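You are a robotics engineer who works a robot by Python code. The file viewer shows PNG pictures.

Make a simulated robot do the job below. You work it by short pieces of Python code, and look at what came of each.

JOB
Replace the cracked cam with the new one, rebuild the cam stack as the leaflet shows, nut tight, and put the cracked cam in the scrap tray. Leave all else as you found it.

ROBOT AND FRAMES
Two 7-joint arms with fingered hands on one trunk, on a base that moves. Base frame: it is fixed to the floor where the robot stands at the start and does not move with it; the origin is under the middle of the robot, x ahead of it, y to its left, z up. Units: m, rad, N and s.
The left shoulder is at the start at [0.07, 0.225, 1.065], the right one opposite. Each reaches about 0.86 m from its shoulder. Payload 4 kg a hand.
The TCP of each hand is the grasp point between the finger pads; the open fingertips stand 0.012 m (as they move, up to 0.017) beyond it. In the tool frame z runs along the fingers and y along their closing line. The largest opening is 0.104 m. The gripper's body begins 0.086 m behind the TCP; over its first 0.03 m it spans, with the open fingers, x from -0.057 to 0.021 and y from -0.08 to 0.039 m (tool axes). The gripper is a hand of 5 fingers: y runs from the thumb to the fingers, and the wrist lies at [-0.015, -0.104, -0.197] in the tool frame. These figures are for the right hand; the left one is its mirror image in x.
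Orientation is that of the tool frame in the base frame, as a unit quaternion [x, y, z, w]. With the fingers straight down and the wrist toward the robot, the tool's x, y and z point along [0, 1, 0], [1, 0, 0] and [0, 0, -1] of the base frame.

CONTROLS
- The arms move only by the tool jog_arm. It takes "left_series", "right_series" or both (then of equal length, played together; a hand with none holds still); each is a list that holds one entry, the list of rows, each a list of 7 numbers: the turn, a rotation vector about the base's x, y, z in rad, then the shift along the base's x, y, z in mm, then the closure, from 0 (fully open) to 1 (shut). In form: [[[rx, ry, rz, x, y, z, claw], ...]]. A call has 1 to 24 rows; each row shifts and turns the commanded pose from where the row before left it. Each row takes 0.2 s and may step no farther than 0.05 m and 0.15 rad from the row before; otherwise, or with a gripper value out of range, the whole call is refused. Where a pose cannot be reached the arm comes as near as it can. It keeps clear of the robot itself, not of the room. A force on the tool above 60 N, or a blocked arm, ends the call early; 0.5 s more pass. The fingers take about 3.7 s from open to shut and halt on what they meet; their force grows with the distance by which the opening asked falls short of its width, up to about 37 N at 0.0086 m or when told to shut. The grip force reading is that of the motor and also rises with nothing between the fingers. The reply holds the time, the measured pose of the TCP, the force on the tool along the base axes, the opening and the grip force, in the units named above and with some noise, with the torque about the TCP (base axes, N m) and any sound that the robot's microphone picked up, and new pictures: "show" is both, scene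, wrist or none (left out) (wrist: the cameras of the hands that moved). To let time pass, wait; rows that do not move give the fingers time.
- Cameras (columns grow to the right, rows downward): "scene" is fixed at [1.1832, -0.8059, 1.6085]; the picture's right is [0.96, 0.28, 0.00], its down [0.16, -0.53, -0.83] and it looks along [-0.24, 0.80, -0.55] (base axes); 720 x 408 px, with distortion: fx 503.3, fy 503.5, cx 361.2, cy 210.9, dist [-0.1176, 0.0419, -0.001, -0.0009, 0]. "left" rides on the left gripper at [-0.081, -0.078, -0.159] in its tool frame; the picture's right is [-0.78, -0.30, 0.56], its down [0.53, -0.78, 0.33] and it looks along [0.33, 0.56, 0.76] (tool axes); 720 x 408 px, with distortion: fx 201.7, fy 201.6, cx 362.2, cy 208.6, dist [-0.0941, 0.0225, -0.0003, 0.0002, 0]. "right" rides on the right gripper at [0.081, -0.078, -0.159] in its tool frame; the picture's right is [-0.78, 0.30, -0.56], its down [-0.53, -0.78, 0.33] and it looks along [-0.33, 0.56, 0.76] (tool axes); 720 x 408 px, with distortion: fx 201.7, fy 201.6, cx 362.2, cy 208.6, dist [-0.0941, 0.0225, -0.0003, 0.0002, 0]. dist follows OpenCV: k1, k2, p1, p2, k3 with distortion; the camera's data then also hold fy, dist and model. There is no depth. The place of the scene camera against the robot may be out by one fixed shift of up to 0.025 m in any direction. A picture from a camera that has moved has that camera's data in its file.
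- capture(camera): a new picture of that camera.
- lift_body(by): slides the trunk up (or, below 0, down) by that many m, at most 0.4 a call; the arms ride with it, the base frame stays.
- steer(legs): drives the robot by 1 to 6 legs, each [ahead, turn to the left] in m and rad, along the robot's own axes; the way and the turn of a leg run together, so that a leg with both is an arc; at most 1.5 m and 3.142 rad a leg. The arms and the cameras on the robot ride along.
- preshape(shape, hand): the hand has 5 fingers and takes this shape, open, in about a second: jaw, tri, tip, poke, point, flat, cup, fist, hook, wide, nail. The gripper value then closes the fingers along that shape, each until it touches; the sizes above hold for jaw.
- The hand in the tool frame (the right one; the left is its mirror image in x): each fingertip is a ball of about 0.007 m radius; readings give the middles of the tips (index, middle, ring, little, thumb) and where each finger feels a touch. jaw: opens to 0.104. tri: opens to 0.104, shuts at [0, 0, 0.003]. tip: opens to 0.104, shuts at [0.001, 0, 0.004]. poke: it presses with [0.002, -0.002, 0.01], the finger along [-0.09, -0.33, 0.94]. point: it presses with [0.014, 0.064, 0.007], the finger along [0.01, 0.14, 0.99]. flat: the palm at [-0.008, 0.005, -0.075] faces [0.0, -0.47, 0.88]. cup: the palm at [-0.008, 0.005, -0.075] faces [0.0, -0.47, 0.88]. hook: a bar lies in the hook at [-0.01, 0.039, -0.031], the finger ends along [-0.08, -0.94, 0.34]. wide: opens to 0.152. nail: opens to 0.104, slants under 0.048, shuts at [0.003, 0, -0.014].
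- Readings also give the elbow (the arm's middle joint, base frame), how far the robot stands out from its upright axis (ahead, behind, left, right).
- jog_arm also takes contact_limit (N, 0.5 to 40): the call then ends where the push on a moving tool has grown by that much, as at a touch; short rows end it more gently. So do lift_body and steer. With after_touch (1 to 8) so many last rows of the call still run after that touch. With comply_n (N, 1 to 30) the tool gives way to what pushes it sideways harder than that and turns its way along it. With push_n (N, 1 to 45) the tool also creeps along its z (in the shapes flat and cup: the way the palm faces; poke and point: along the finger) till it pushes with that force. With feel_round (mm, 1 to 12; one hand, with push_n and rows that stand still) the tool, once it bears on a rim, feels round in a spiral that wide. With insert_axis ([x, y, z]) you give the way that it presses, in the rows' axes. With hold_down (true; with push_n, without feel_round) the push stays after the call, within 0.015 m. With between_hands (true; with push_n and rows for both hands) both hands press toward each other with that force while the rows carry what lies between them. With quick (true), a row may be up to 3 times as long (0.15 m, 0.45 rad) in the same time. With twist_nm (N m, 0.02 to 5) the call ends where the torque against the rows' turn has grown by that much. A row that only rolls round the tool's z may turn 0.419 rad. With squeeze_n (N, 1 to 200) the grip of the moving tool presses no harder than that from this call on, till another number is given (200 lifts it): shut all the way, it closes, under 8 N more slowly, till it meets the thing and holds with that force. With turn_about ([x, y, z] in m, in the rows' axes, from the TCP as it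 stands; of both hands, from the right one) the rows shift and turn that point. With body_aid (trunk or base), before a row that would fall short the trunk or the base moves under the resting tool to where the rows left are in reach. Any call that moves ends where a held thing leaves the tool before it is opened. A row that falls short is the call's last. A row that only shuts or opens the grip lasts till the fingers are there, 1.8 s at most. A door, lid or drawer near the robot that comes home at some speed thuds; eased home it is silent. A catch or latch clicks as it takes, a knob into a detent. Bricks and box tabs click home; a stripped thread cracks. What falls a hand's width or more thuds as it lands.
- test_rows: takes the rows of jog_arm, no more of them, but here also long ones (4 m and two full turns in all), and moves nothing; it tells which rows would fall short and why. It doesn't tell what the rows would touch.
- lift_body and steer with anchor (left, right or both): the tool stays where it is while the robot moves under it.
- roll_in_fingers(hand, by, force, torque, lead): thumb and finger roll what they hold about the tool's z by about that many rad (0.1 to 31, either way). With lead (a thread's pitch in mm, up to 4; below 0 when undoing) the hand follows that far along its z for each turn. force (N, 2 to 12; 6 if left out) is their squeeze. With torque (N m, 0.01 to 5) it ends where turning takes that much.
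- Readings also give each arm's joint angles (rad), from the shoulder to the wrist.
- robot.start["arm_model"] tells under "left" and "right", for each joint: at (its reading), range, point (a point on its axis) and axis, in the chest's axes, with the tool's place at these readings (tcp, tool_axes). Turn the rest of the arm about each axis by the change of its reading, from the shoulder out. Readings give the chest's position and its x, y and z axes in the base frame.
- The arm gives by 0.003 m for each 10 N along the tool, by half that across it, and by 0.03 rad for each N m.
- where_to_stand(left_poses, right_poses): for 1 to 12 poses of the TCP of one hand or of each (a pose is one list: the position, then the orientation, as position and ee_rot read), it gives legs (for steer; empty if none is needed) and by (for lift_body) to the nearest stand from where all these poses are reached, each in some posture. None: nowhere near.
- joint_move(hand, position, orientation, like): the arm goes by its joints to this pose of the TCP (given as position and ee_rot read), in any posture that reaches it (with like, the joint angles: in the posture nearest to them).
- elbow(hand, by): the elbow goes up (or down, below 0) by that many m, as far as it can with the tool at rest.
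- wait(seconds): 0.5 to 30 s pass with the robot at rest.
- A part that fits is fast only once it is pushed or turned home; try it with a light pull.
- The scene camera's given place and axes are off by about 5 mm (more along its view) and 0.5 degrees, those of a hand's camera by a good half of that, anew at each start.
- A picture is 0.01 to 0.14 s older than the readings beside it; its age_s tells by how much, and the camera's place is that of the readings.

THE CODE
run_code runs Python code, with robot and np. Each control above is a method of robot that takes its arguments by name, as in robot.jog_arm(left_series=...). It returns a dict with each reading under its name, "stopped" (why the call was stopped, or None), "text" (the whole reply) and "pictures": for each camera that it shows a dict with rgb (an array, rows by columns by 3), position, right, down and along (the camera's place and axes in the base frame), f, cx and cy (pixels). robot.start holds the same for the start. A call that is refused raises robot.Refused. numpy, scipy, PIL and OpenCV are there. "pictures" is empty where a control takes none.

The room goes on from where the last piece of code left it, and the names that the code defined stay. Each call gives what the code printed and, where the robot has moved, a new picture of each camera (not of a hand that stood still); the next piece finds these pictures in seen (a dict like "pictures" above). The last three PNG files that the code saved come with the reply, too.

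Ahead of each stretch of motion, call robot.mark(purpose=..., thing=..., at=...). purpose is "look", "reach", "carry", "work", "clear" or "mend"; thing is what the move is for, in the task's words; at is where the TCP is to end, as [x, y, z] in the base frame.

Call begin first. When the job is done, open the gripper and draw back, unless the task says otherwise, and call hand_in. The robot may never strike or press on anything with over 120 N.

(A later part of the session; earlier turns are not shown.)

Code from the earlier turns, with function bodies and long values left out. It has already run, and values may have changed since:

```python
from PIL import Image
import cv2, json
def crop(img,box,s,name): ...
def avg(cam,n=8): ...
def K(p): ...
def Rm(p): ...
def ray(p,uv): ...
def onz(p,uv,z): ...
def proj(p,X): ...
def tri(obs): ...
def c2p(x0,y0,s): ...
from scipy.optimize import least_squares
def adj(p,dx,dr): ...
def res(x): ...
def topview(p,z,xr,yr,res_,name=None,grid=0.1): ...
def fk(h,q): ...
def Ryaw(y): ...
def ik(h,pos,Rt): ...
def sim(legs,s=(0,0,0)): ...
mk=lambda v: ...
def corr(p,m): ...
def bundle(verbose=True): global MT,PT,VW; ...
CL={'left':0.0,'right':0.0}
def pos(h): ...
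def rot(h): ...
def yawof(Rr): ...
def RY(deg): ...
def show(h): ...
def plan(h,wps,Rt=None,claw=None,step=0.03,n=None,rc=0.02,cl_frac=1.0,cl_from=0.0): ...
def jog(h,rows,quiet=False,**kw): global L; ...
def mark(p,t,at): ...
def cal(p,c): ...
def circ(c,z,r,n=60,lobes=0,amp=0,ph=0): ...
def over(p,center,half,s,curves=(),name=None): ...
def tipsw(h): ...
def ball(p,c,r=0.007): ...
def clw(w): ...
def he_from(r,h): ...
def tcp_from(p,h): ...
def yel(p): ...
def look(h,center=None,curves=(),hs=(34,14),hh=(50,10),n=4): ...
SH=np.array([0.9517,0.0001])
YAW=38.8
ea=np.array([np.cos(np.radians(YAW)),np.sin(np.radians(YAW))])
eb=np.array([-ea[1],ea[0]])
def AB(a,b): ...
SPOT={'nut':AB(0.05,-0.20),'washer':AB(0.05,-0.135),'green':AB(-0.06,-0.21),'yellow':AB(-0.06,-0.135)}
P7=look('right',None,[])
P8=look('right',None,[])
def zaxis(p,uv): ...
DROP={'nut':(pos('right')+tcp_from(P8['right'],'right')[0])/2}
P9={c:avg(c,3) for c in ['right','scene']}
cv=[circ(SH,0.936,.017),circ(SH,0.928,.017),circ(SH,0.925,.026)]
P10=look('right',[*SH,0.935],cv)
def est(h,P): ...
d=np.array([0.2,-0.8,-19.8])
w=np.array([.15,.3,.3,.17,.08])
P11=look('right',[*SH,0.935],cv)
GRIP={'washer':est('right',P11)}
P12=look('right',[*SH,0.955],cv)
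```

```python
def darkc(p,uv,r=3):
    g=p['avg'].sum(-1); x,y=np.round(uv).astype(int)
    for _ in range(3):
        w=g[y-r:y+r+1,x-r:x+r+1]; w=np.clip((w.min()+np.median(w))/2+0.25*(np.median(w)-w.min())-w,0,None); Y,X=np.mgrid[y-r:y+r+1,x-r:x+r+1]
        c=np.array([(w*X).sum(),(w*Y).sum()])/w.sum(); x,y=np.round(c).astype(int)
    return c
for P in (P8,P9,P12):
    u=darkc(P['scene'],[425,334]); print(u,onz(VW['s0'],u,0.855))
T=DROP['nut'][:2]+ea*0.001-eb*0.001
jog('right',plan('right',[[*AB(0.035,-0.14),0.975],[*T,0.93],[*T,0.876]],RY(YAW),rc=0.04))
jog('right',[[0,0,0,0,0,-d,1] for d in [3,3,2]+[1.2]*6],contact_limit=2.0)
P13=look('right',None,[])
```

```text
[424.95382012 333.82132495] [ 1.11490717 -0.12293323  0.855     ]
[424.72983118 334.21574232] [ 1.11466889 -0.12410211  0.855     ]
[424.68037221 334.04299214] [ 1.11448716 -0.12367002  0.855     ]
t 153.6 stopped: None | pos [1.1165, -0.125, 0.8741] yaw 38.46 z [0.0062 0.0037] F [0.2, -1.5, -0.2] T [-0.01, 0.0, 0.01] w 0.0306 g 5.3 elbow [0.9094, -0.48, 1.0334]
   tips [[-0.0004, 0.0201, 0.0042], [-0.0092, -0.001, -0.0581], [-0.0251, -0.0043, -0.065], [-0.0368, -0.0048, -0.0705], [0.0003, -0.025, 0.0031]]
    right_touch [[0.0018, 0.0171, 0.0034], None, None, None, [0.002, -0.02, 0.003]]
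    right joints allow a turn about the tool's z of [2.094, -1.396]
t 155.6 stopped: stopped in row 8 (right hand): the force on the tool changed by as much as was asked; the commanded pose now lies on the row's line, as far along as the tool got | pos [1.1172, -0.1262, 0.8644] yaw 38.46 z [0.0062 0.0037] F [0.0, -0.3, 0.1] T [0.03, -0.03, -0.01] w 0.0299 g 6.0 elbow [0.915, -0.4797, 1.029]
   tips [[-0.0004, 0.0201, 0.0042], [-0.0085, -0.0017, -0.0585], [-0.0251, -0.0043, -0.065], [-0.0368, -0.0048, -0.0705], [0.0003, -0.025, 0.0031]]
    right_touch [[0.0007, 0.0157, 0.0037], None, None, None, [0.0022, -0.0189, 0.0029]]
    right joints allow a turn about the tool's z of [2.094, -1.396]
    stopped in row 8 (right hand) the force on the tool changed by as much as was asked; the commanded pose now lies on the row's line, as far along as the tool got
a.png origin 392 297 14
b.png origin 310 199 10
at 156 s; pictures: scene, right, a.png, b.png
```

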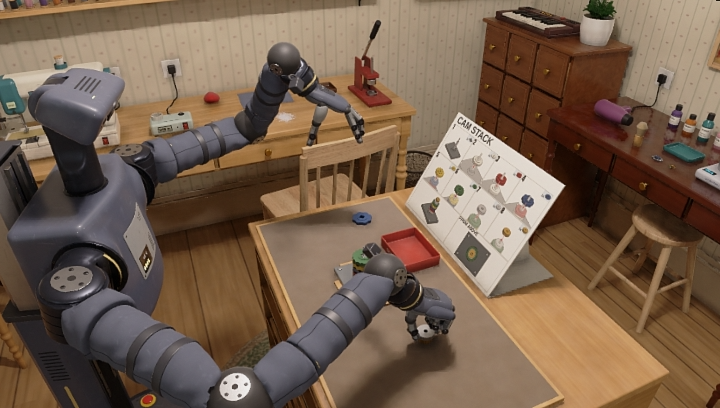

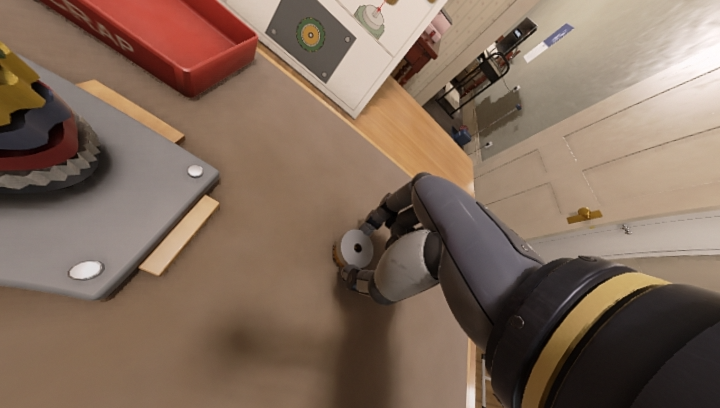

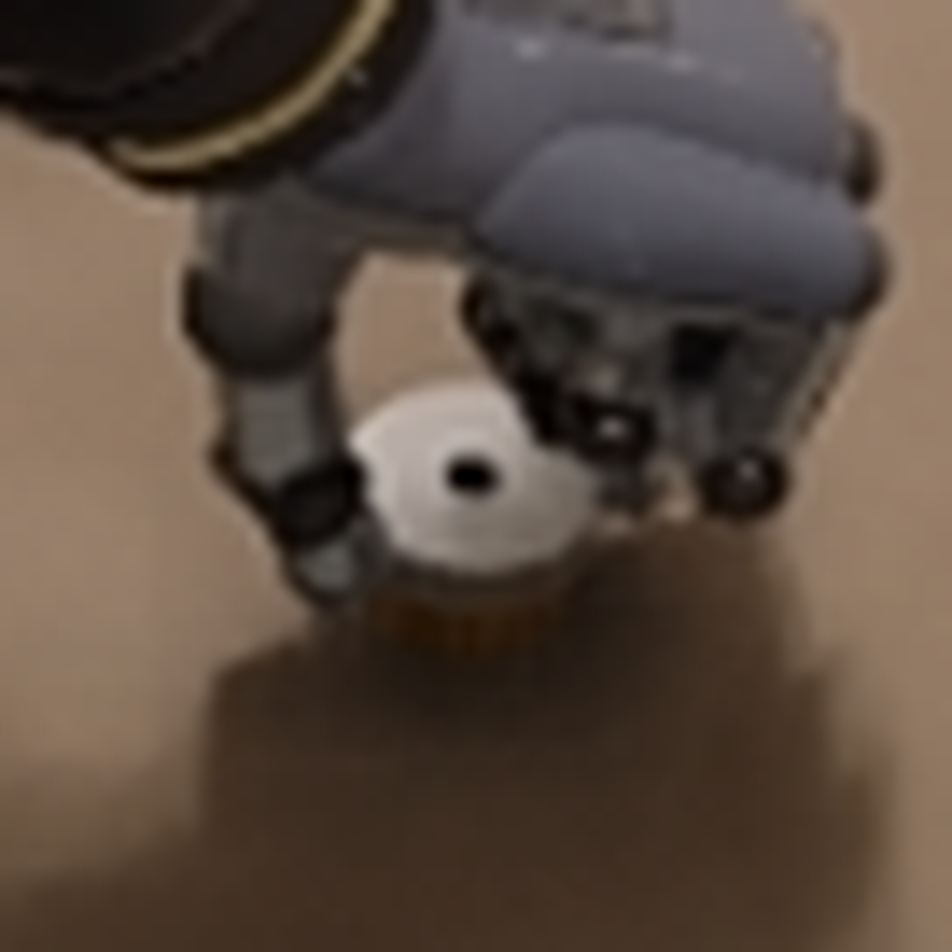

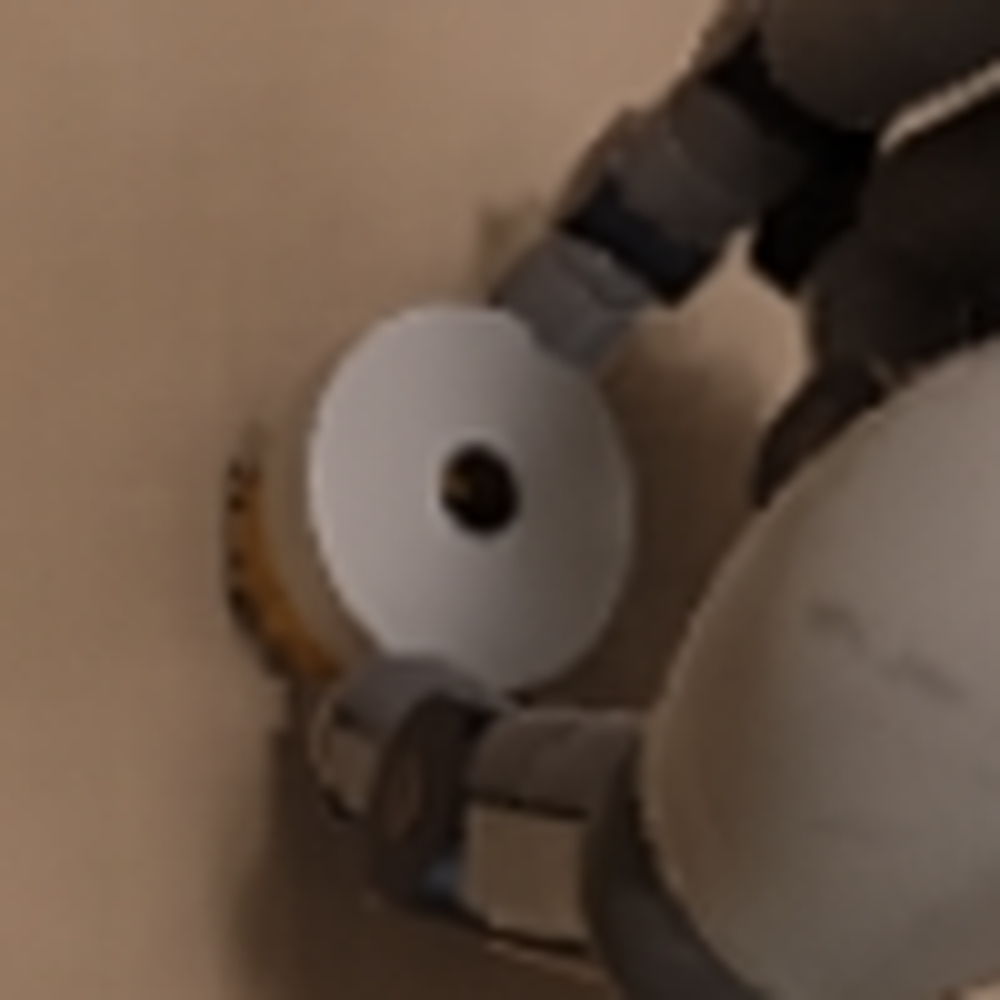

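```python
DROP['washer']=est('right',P13); print(DROP)
def rect(p,c,z,yaw=YAW,half=0.036,res_=0.0001,curves=()):
    # up = direction yaw, left = yaw+90
    e1=np.array([np.cos(np.radians(yaw)),np.sin(np.radians(yaw))]); e2=np.array([-e1[1],e1[0]])
    n=int(round(2*half/res_)); g=half-(np.arange(n)+.5)*res_
    A,B=np.meshgrid(g,g,indexing='ij'); XY=np.array(c[:2])+A[...,None]*e1+B[...,None]*e2
    X=np.concatenate([XY,np.full((n,n,1),z)],-1).reshape(-1,3)
    uv=fproj(p,X).reshape(n,n,2).astype(np.float32)
    im=cv2.remap(p['avg'],uv[...,0],uv[...,1],cv2.INTER_CUBIC); im=(255*np.clip(im/255,0,1)**0.7).astype(np.uint8)
    cv2.line(im,(n//2,0),(n//2,n),(255,255,255),1); cv2.line(im,(0,n//2),(n,n//2),(255,255,255),1)
    for C in curves:
        d=C[:,:2]-np.array(c[:2]); q=np.stack([(half-d@e2)/res_-.5,(half-d@e1)/res_-.5],1)
        cv2.polylines(im,[(q*16).round().astype(np.int32)],False,(255,0,255),1,cv2.LINE_AA,4)
    return im
def fproj(p,X):
    c=(np.atleast_2d(X)-p['position'])@Rm(p).T
    n=c[:,:2]/np.maximum(c[:,2:],1e-4); r2=(n**2).sum(1); k1,k2,p1,p2,_=p['dist']; f=1+k1*r2+k2*r2*r2
    return np.stack([(n[:,0]*f+2*p1*n[:,0]*n[:,1]+p2*(r2+2*n[:,0]**2))*p['f']+p['cx'],(n[:,1]*f+p1*(r2+2*n[:,1]**2)+2*p2*n[:,0]*n[:,1])*p['fy']+p['cy']],1)
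PL=avg('left',6)
a=rect(cal(P10['right'],'right'),SH,0.925); b=rect(cal(PL,'left'),SH,0.925)
Image.fromarray(np.hstack([a,b])).save('a.png')
NC=PT['newcam']
a=rect(cal(P11['right'],'right'),NC,0.853); b=rect(cal(PL,'left'),NC,0.853)
Image.fromarray(np.hstack([a,b])).save('b.png')
crop(P7['right']['rgb'],(0,20,130,210),6,'c.png')
```

```text
{'nut': array([ 1.11504048, -0.12477468,  0.85509546]), 'washer': array([ 1.11780383, -0.12559954,  0.86405826])}
at 156 s; pictures: a.png, b.png, c.png
```

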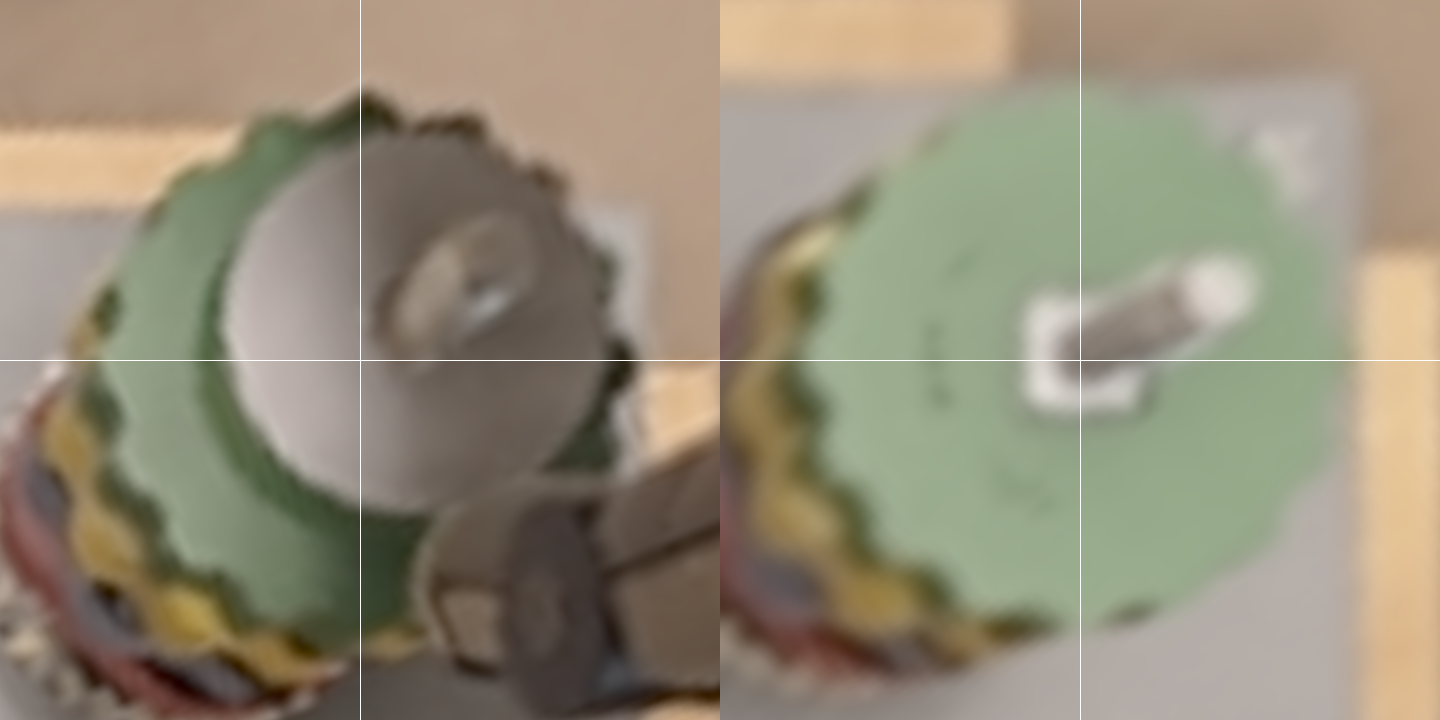

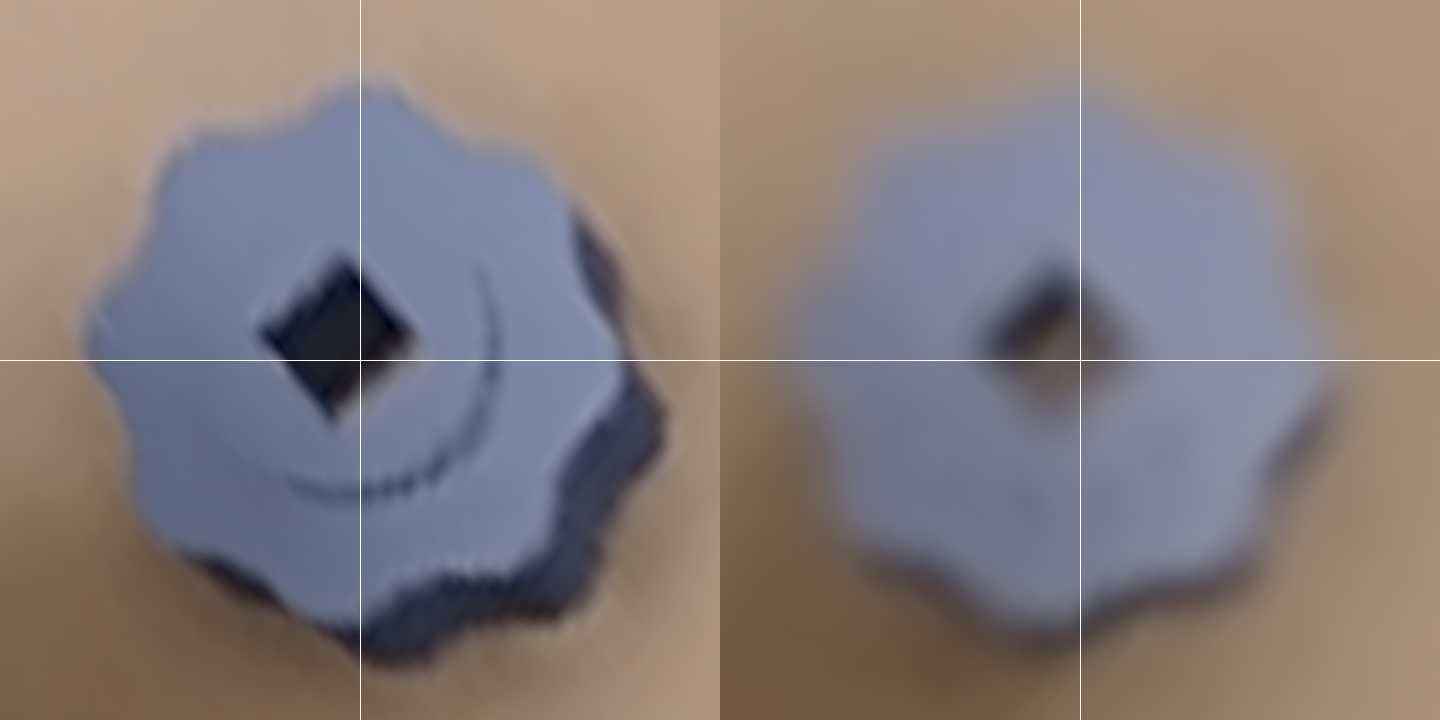

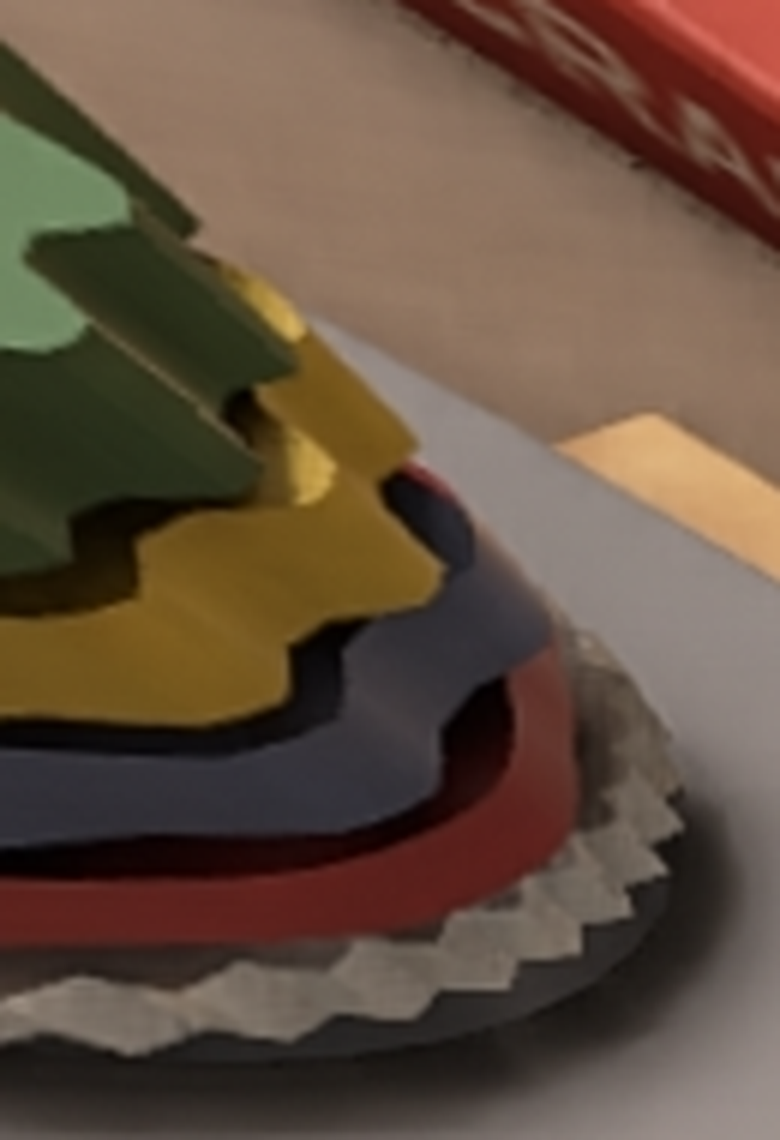

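```python
def dirv(y): return np.array([np.cos(np.radians(y)),np.sin(np.radians(y))])
mark('clear','washer',[*DROP['washer'][:2],0.90])
jog('right',[[0,0,0,0,0,0,clw(0.047)]],quiet=True)
YG=YAW+11.25
G=SH+dirv(YG)*0.0015
mark('reach','green cam',[*G,0.9265])
jog('right',plan('right',[[*pos('right')[:2],0.91],[*AB(0.02,-0.10),0.975],[*G,0.975],[*G,0.948]],RY(YG),clw(0.064),rc=0.03,cl_frac=0.7))
P14=look('right',[*SH,0.925],[circ(SH,0.925,.0255,128,16,.001,YAW),circ(SH,0.915,.0255,128,16,.001,YAW)])
Image.fromarray(rect(cal(P14['right'],'right'),SH,0.925)).save('c.png'); print(est('right',P14),G)
```

```text
t 160.3 stopped: None | pos [0.9529, 0.0025, 0.9492] yaw 50.27 z [ 0.0005 -0.0044] F [0.2, -0.3, 0.1] T [0.02, 0.0, -0.02] w 0.0648 g 0.1 elbow [0.9196, -0.3889, 1.0766]
   tips [[-0.001, 0.0381, 0.0036], [-0.0098, -0.0034, -0.0468], [-0.0247, -0.0063, -0.0545], [-0.0376, -0.0082, -0.0624], [-0.0005, -0.0403, 0.0033]]
    right joints allow a turn about the tool's z of [2.269, -2.094]
a.png origin 329 221 14
b.png origin 295 204 10
[0.95341272 0.00223855 0.94907926] [0.95266318 0.00124991]
at 160 s; pictures: scene, right, a.png, b.png, c.png
```

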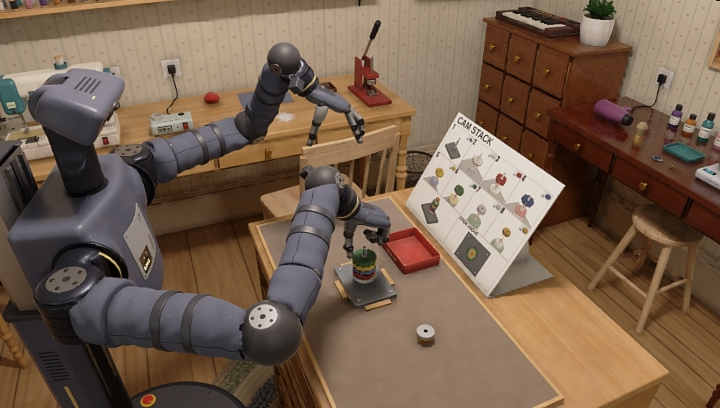

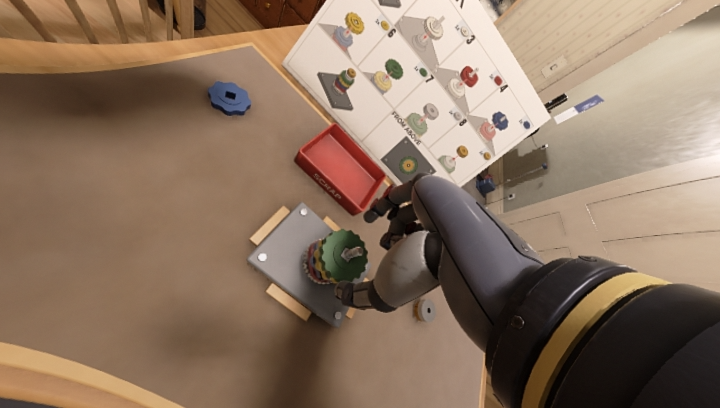

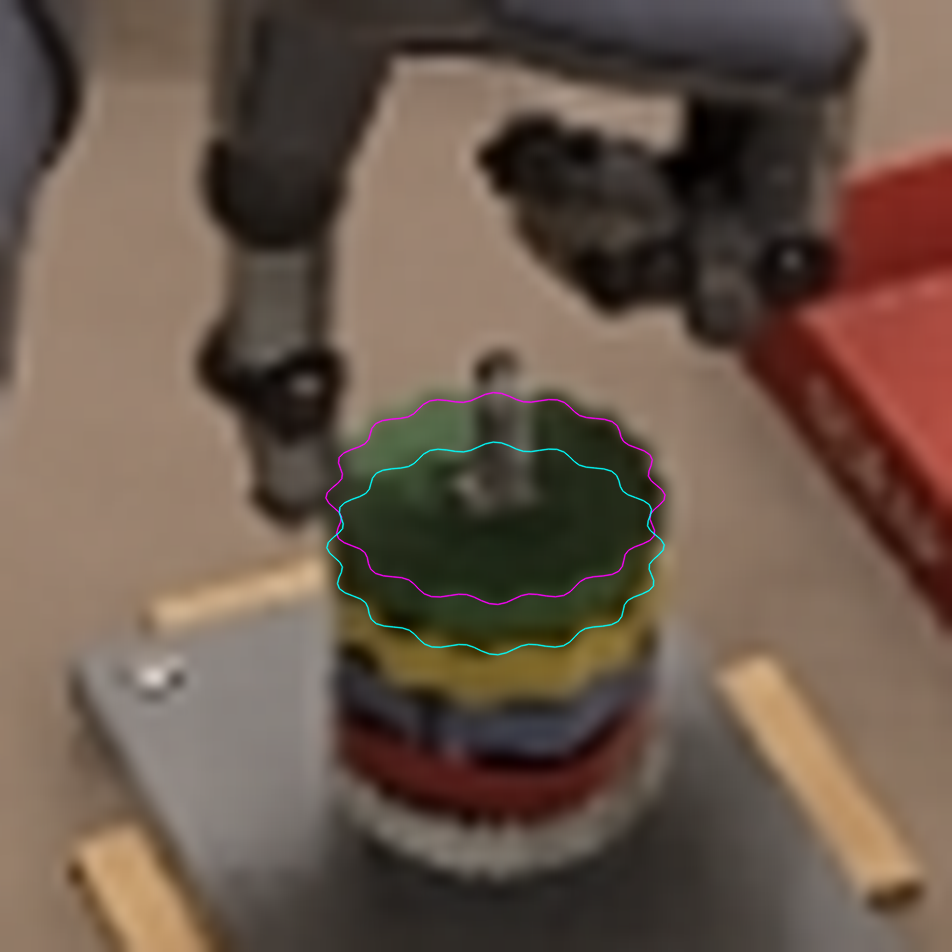

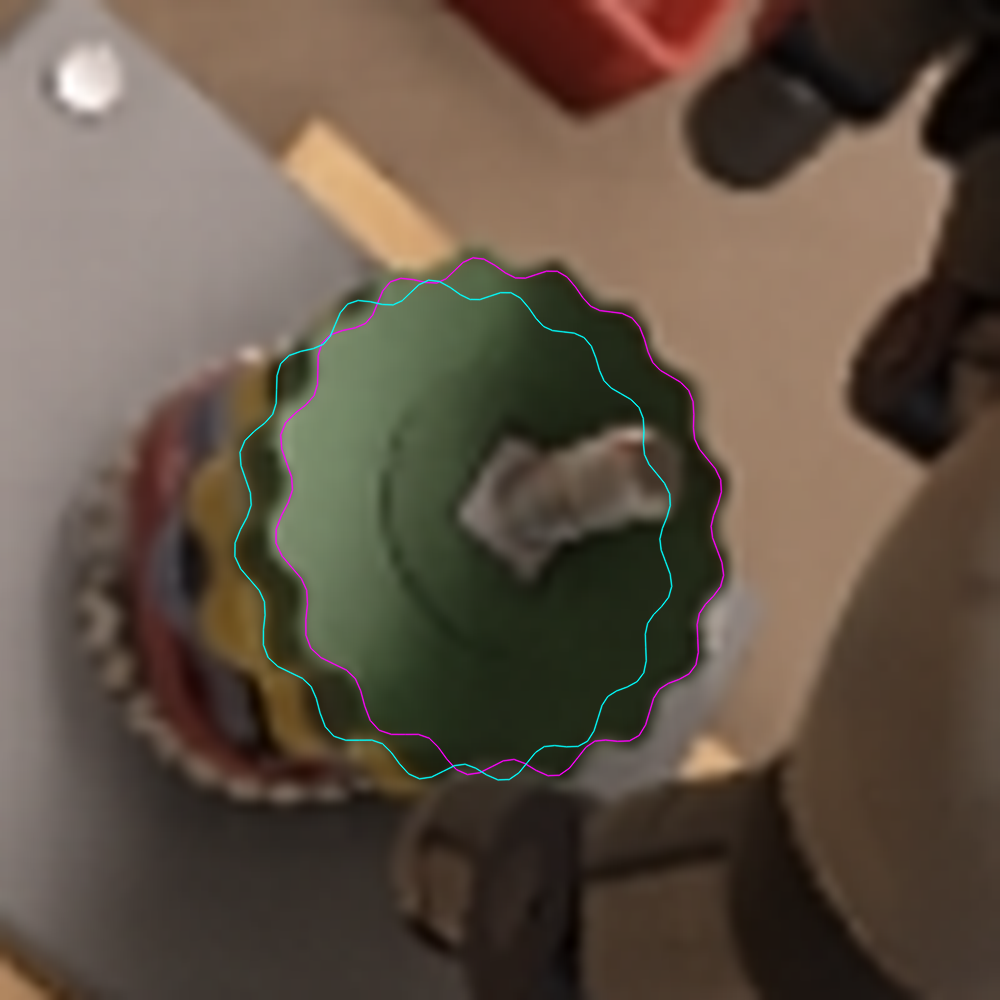

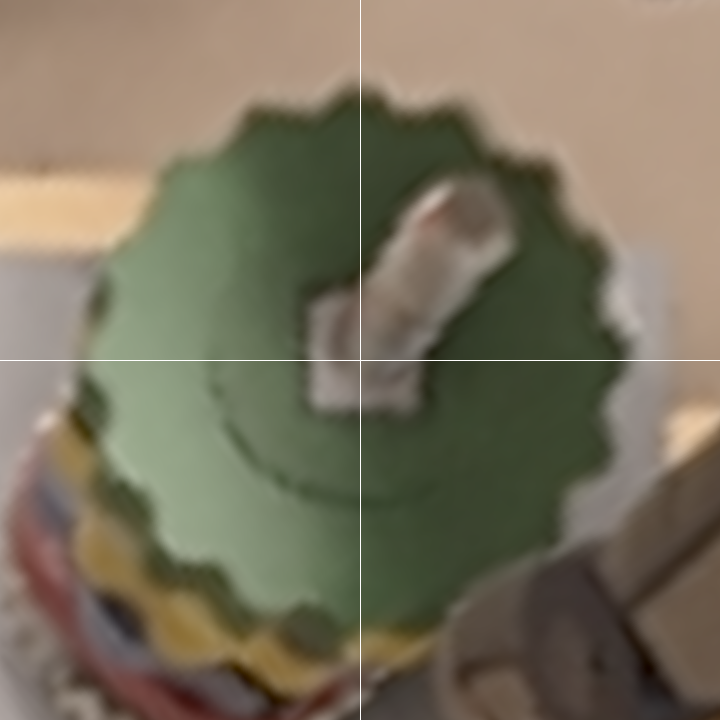

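```python
def fine(h,d,claw=None,rz=0,w=(.15,.3,.3,.17,.08),**kw):
    c=CL[h] if claw is None else claw
    return jog(h,[[0,0,np.radians(rz)*k,*(np.array(d)*1000*k),c] for k in w],**kw)
fine('right',np.r_[G,0.9262]-est('right',P14),clw(0.060))
jog('right',[[0,0,0,0,0,0,1]],squeeze_n=7)
cvg=[circ(SH,0.925,.026,128,16,.001,YAW)]
P15=look('right',[*SH,0.925],cvg); GRIP['green']=est('right',P15)
```

```text
t 161.5 stopped: None | pos [0.9506, 0.0008, 0.9264] yaw 50.27 z [ 0.0012 -0.0026] F [0.1, -1.2, -0.3] T [-0.01, 0.03, 0.01] w 0.0611 g 0.1 elbow [0.9197, -0.391, 1.059]
   tips [[-0.0003, 0.0371, 0.0041], [-0.0098, -0.0034, -0.0468], [-0.0247, -0.0063, -0.0545], [-0.0376, -0.0082, -0.0624], [0.0002, -0.0382, 0.0034]]
    right joints allow a turn about the tool's z of [2.269, -2.094]
t 163.0 stopped: None | pos [0.951, 0.001, 0.9261] yaw 50.27 z [ 0.0005 -0.0044] F [-0.4, 0.4, 0.0] T [0.01, 0.0, 0.02] w 0.0469 g 6.5 elbow [0.9197, -0.391, 1.059]
   tips [[0.0001, 0.0277, 0.0043], [-0.009, -0.0036, -0.0521], [-0.0256, -0.007, -0.0602], [-0.0361, -0.008, -0.0665], [0.0004, -0.0337, 0.0024]]
    left_mean force [0.02, -0.03, 0.14]
    right_mean force [-0.26, -0.12, 0.04]
    right_touch [[-0.0002, 0.0239, 0.0036], None, None, None, [0.0, -0.028, 0.0026]]
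    right joints allow a turn about the tool's z of [2.269, -2.094]
a.png origin 329 221 14
b.png origin 308 199 10
at 163 s; pictures: scene, right, a.png, b.png
```

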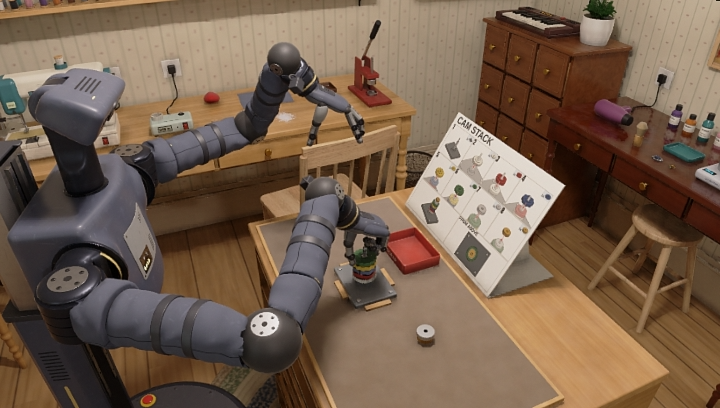

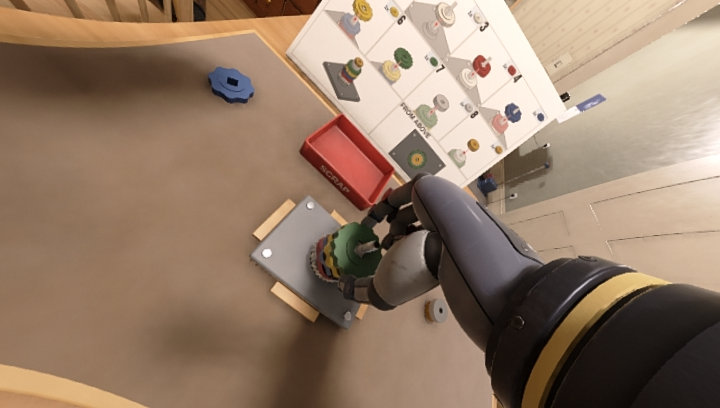

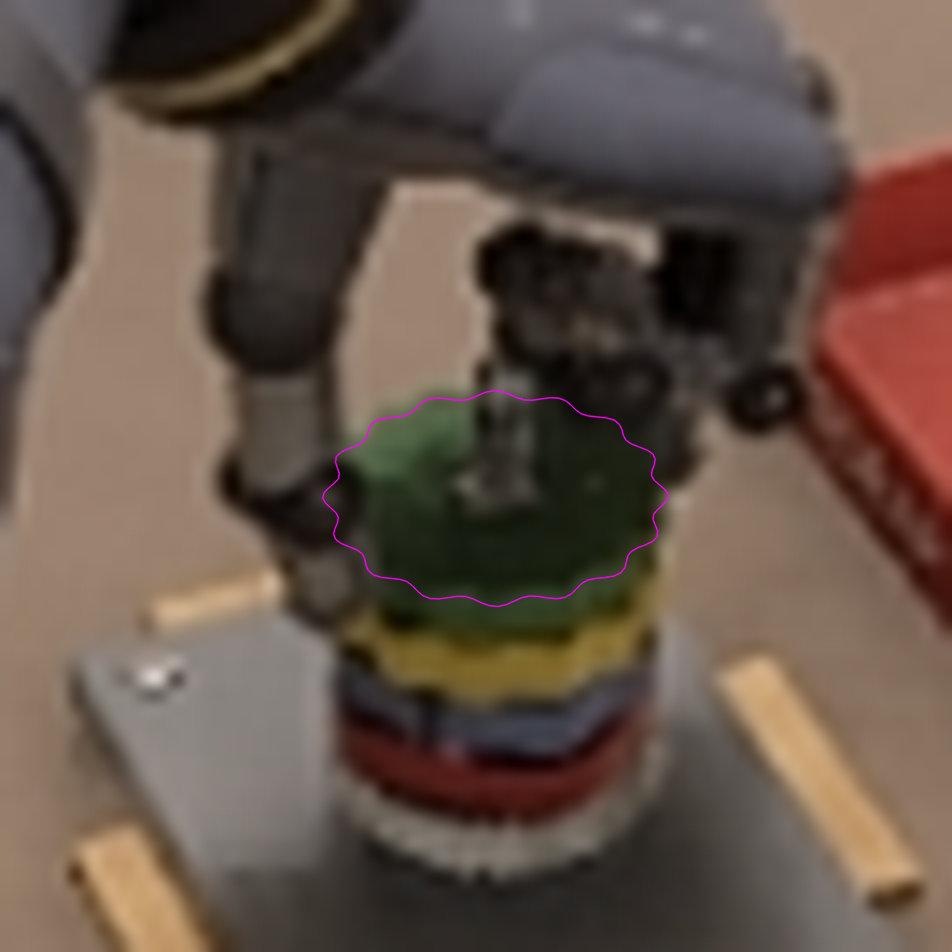

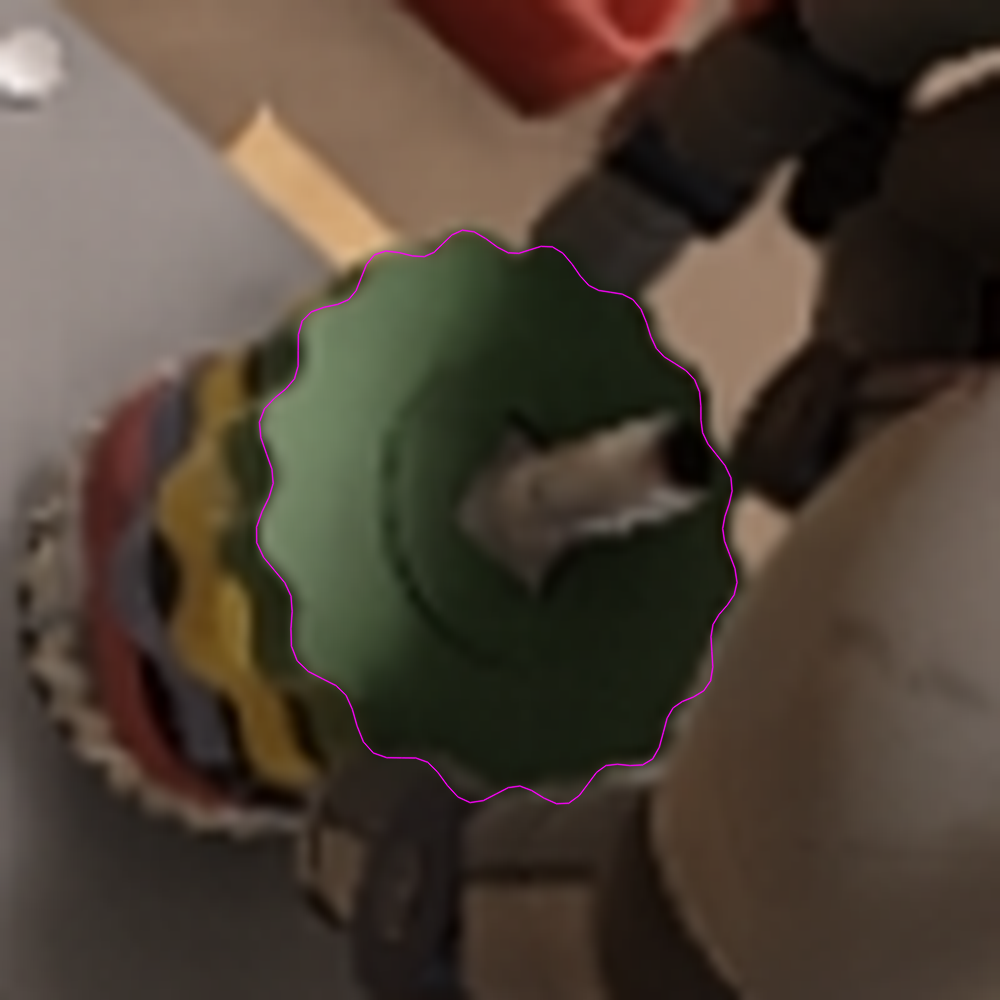

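```python
SPOT['green']=AB(-0.035,-0.14)
mark('carry','green cam',[*SPOT['green'],0.855])
jog('right',[[0,0,0,0,0,d,1] for d in (1.5,3,4,5,5,5,5,5,5,5,4)],contact_limit=6)
P16=look('right',[*SH,0.955],[circ(SH,0.925+pos('right')[2]-GRIP['green'][2],.026,128,16,.001,YAW)])
```

```text
t 165.6 stopped: None | pos [0.9506, 0.0005, 0.9741] yaw 50.27 z [ 0.0005 -0.0044] F [-0.5, -0.1, 0.3] T [0.02, 0.04, -0.02] w 0.0461 g 6.9 elbow [0.9158, -0.3828, 1.0825]
   tips [[0.0002, 0.0292, 0.0038], [-0.009, -0.0018, -0.0581], [-0.025, -0.0035, -0.0668], [-0.0367, -0.0051, -0.071], [0.0001, -0.0328, 0.0031]]
    right_touch [[0.0005, 0.0241, 0.0036], None, None, None, [0.001, -0.0278, 0.003]]
    right joints allow a turn about the tool's z of [2.094, -2.094]
a.png origin 329 210 14
b.png origin 299 202 10
at 166 s; pictures: scene, right, a.png, b.png
```

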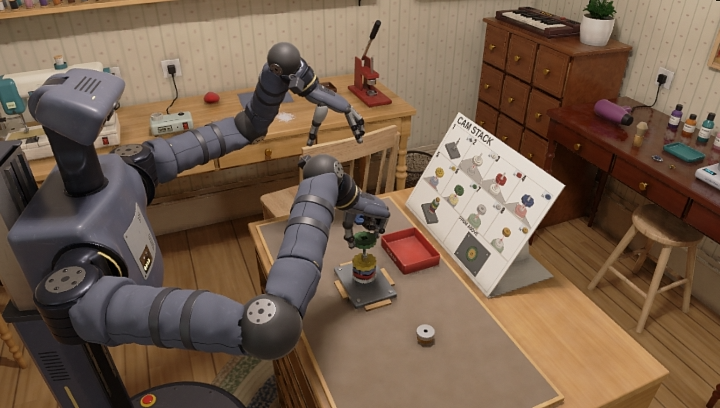

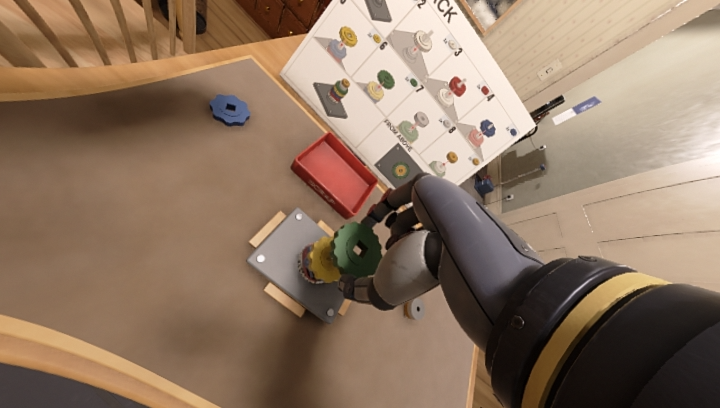

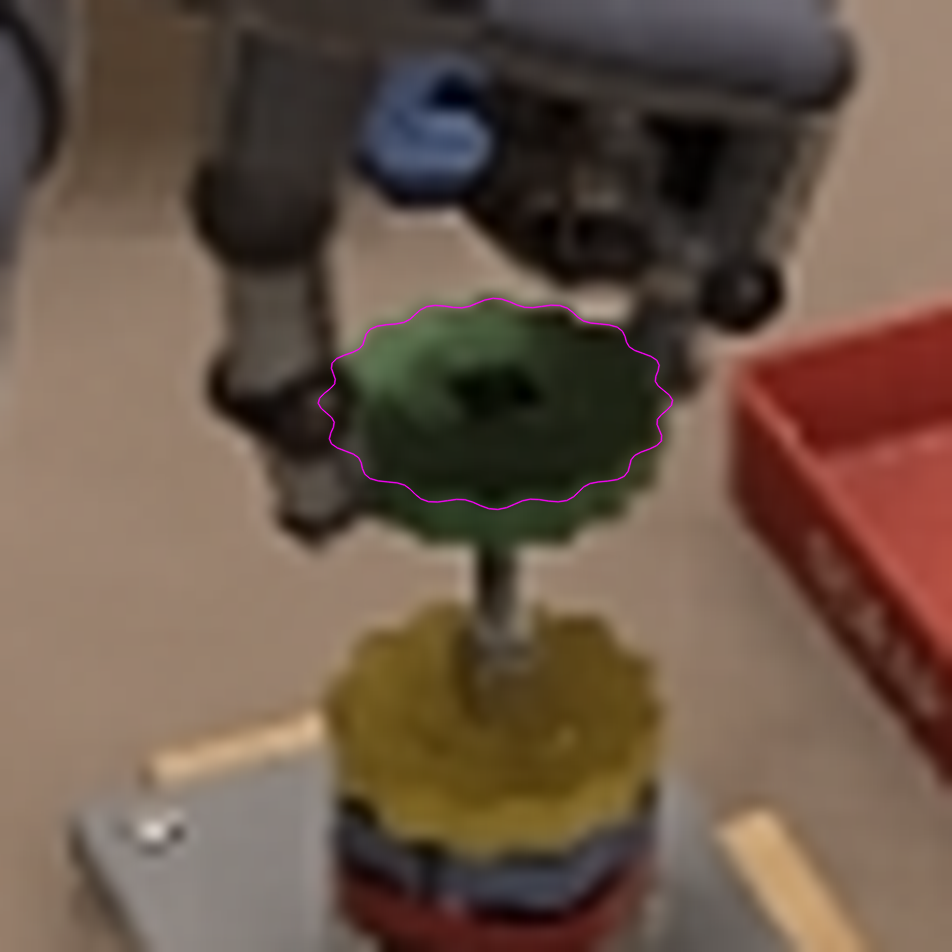

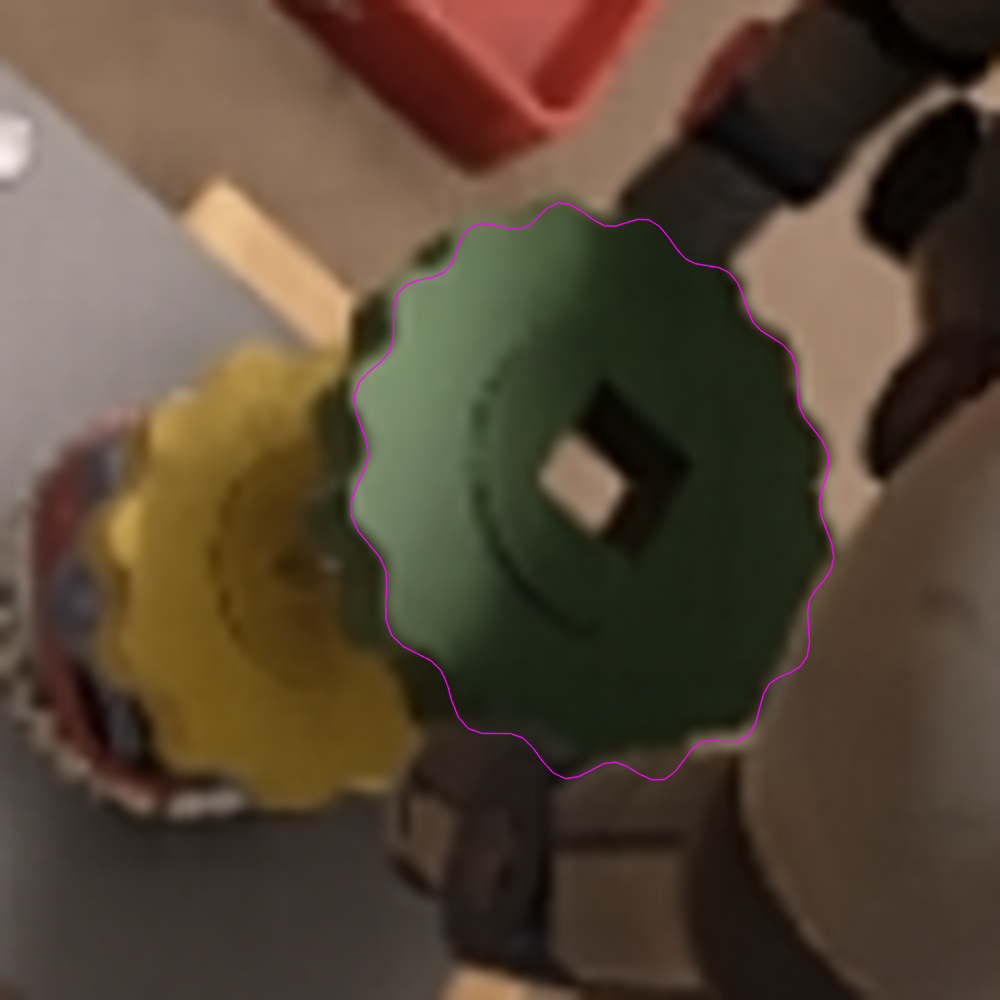

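```python
T=SPOT['green']
jog('right',plan('right',[[*(SH*0.25+T*0.75),0.972],[*T,0.93],[*T,0.866]],None,rc=0.04))
jog('right',[[0,0,0,0,0,-d,1] for d in [3,3,2]+[1.2]*6],contact_limit=2.0)
P17=look('right',None,[]); DROP['green']=est('right',P17)
PL=avg('left',6)
Image.fromarray(np.hstack([rect(cal(P16['right'],'right'),SH,0.913,curves=[circ(SH,0,.0255,144,12,.0015,YAW)]),rect(cal(PL,'left'),SH,0.913,curves=[circ(SH,0,.0255,144,12,.0015,YAW)])])).save('c.png')
```

```text
t 168.3 stopped: None | pos [1.0145, -0.1306, 0.8658] yaw 50.38 z [-0.0039 -0.005 ] F [0.3, -0.9, -1.1] T [0.03, 0.0, 0.01] w 0.0461 g 7.0 elbow [0.8978, -0.5251, 1.0264]
   tips [[0.0002, 0.0292, 0.0038], [-0.009, -0.0018, -0.0581], [-0.025, -0.0035, -0.0668], [-0.0367, -0.0051, -0.071], [0.0001, -0.0328, 0.0031]]
    right_touch [[0.0, 0.0247, 0.0043], None, None, None, [-0.0011, -0.0272, 0.0022]]
    right joints allow a turn about the tool's z of [2.967, -3.142]
t 170.3 stopped: stopped in row 8 (right hand): the force on the tool changed by as much as was asked; the commanded pose now lies on the row's line, as far along as the tool got | pos [1.0143, -0.13, 0.8546] yaw 50.38 z [-0.0039 -0.005 ] F [0.0, -0.3, -0.9] T [0.05, -0.04, 0.01] w 0.046 g 7.0 elbow [0.9007, -0.523, 1.0174]
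   tips [[0.0002, 0.0288, 0.0036], [-0.009, -0.0018, -0.0581], [-0.025, -0.0035, -0.0668], [-0.0367, -0.0051, -0.071], [0.0016, -0.0326, 0.0033]]
    right_touch [[0.0008, 0.0242, 0.0046], None, None, None, [0.0007, -0.0279, 0.0028]]
    right joints allow a turn about the tool's z of [2.793, -3.142]
    stopped in row 8 (right hand) the force on the tool changed by as much as was asked; the commanded pose now lies on the row's line, as far along as the tool got
a.png origin 341 292 14
b.png origin 309 197 10
at 170 s; pictures: scene, right, a.png, b.png, c.png
```

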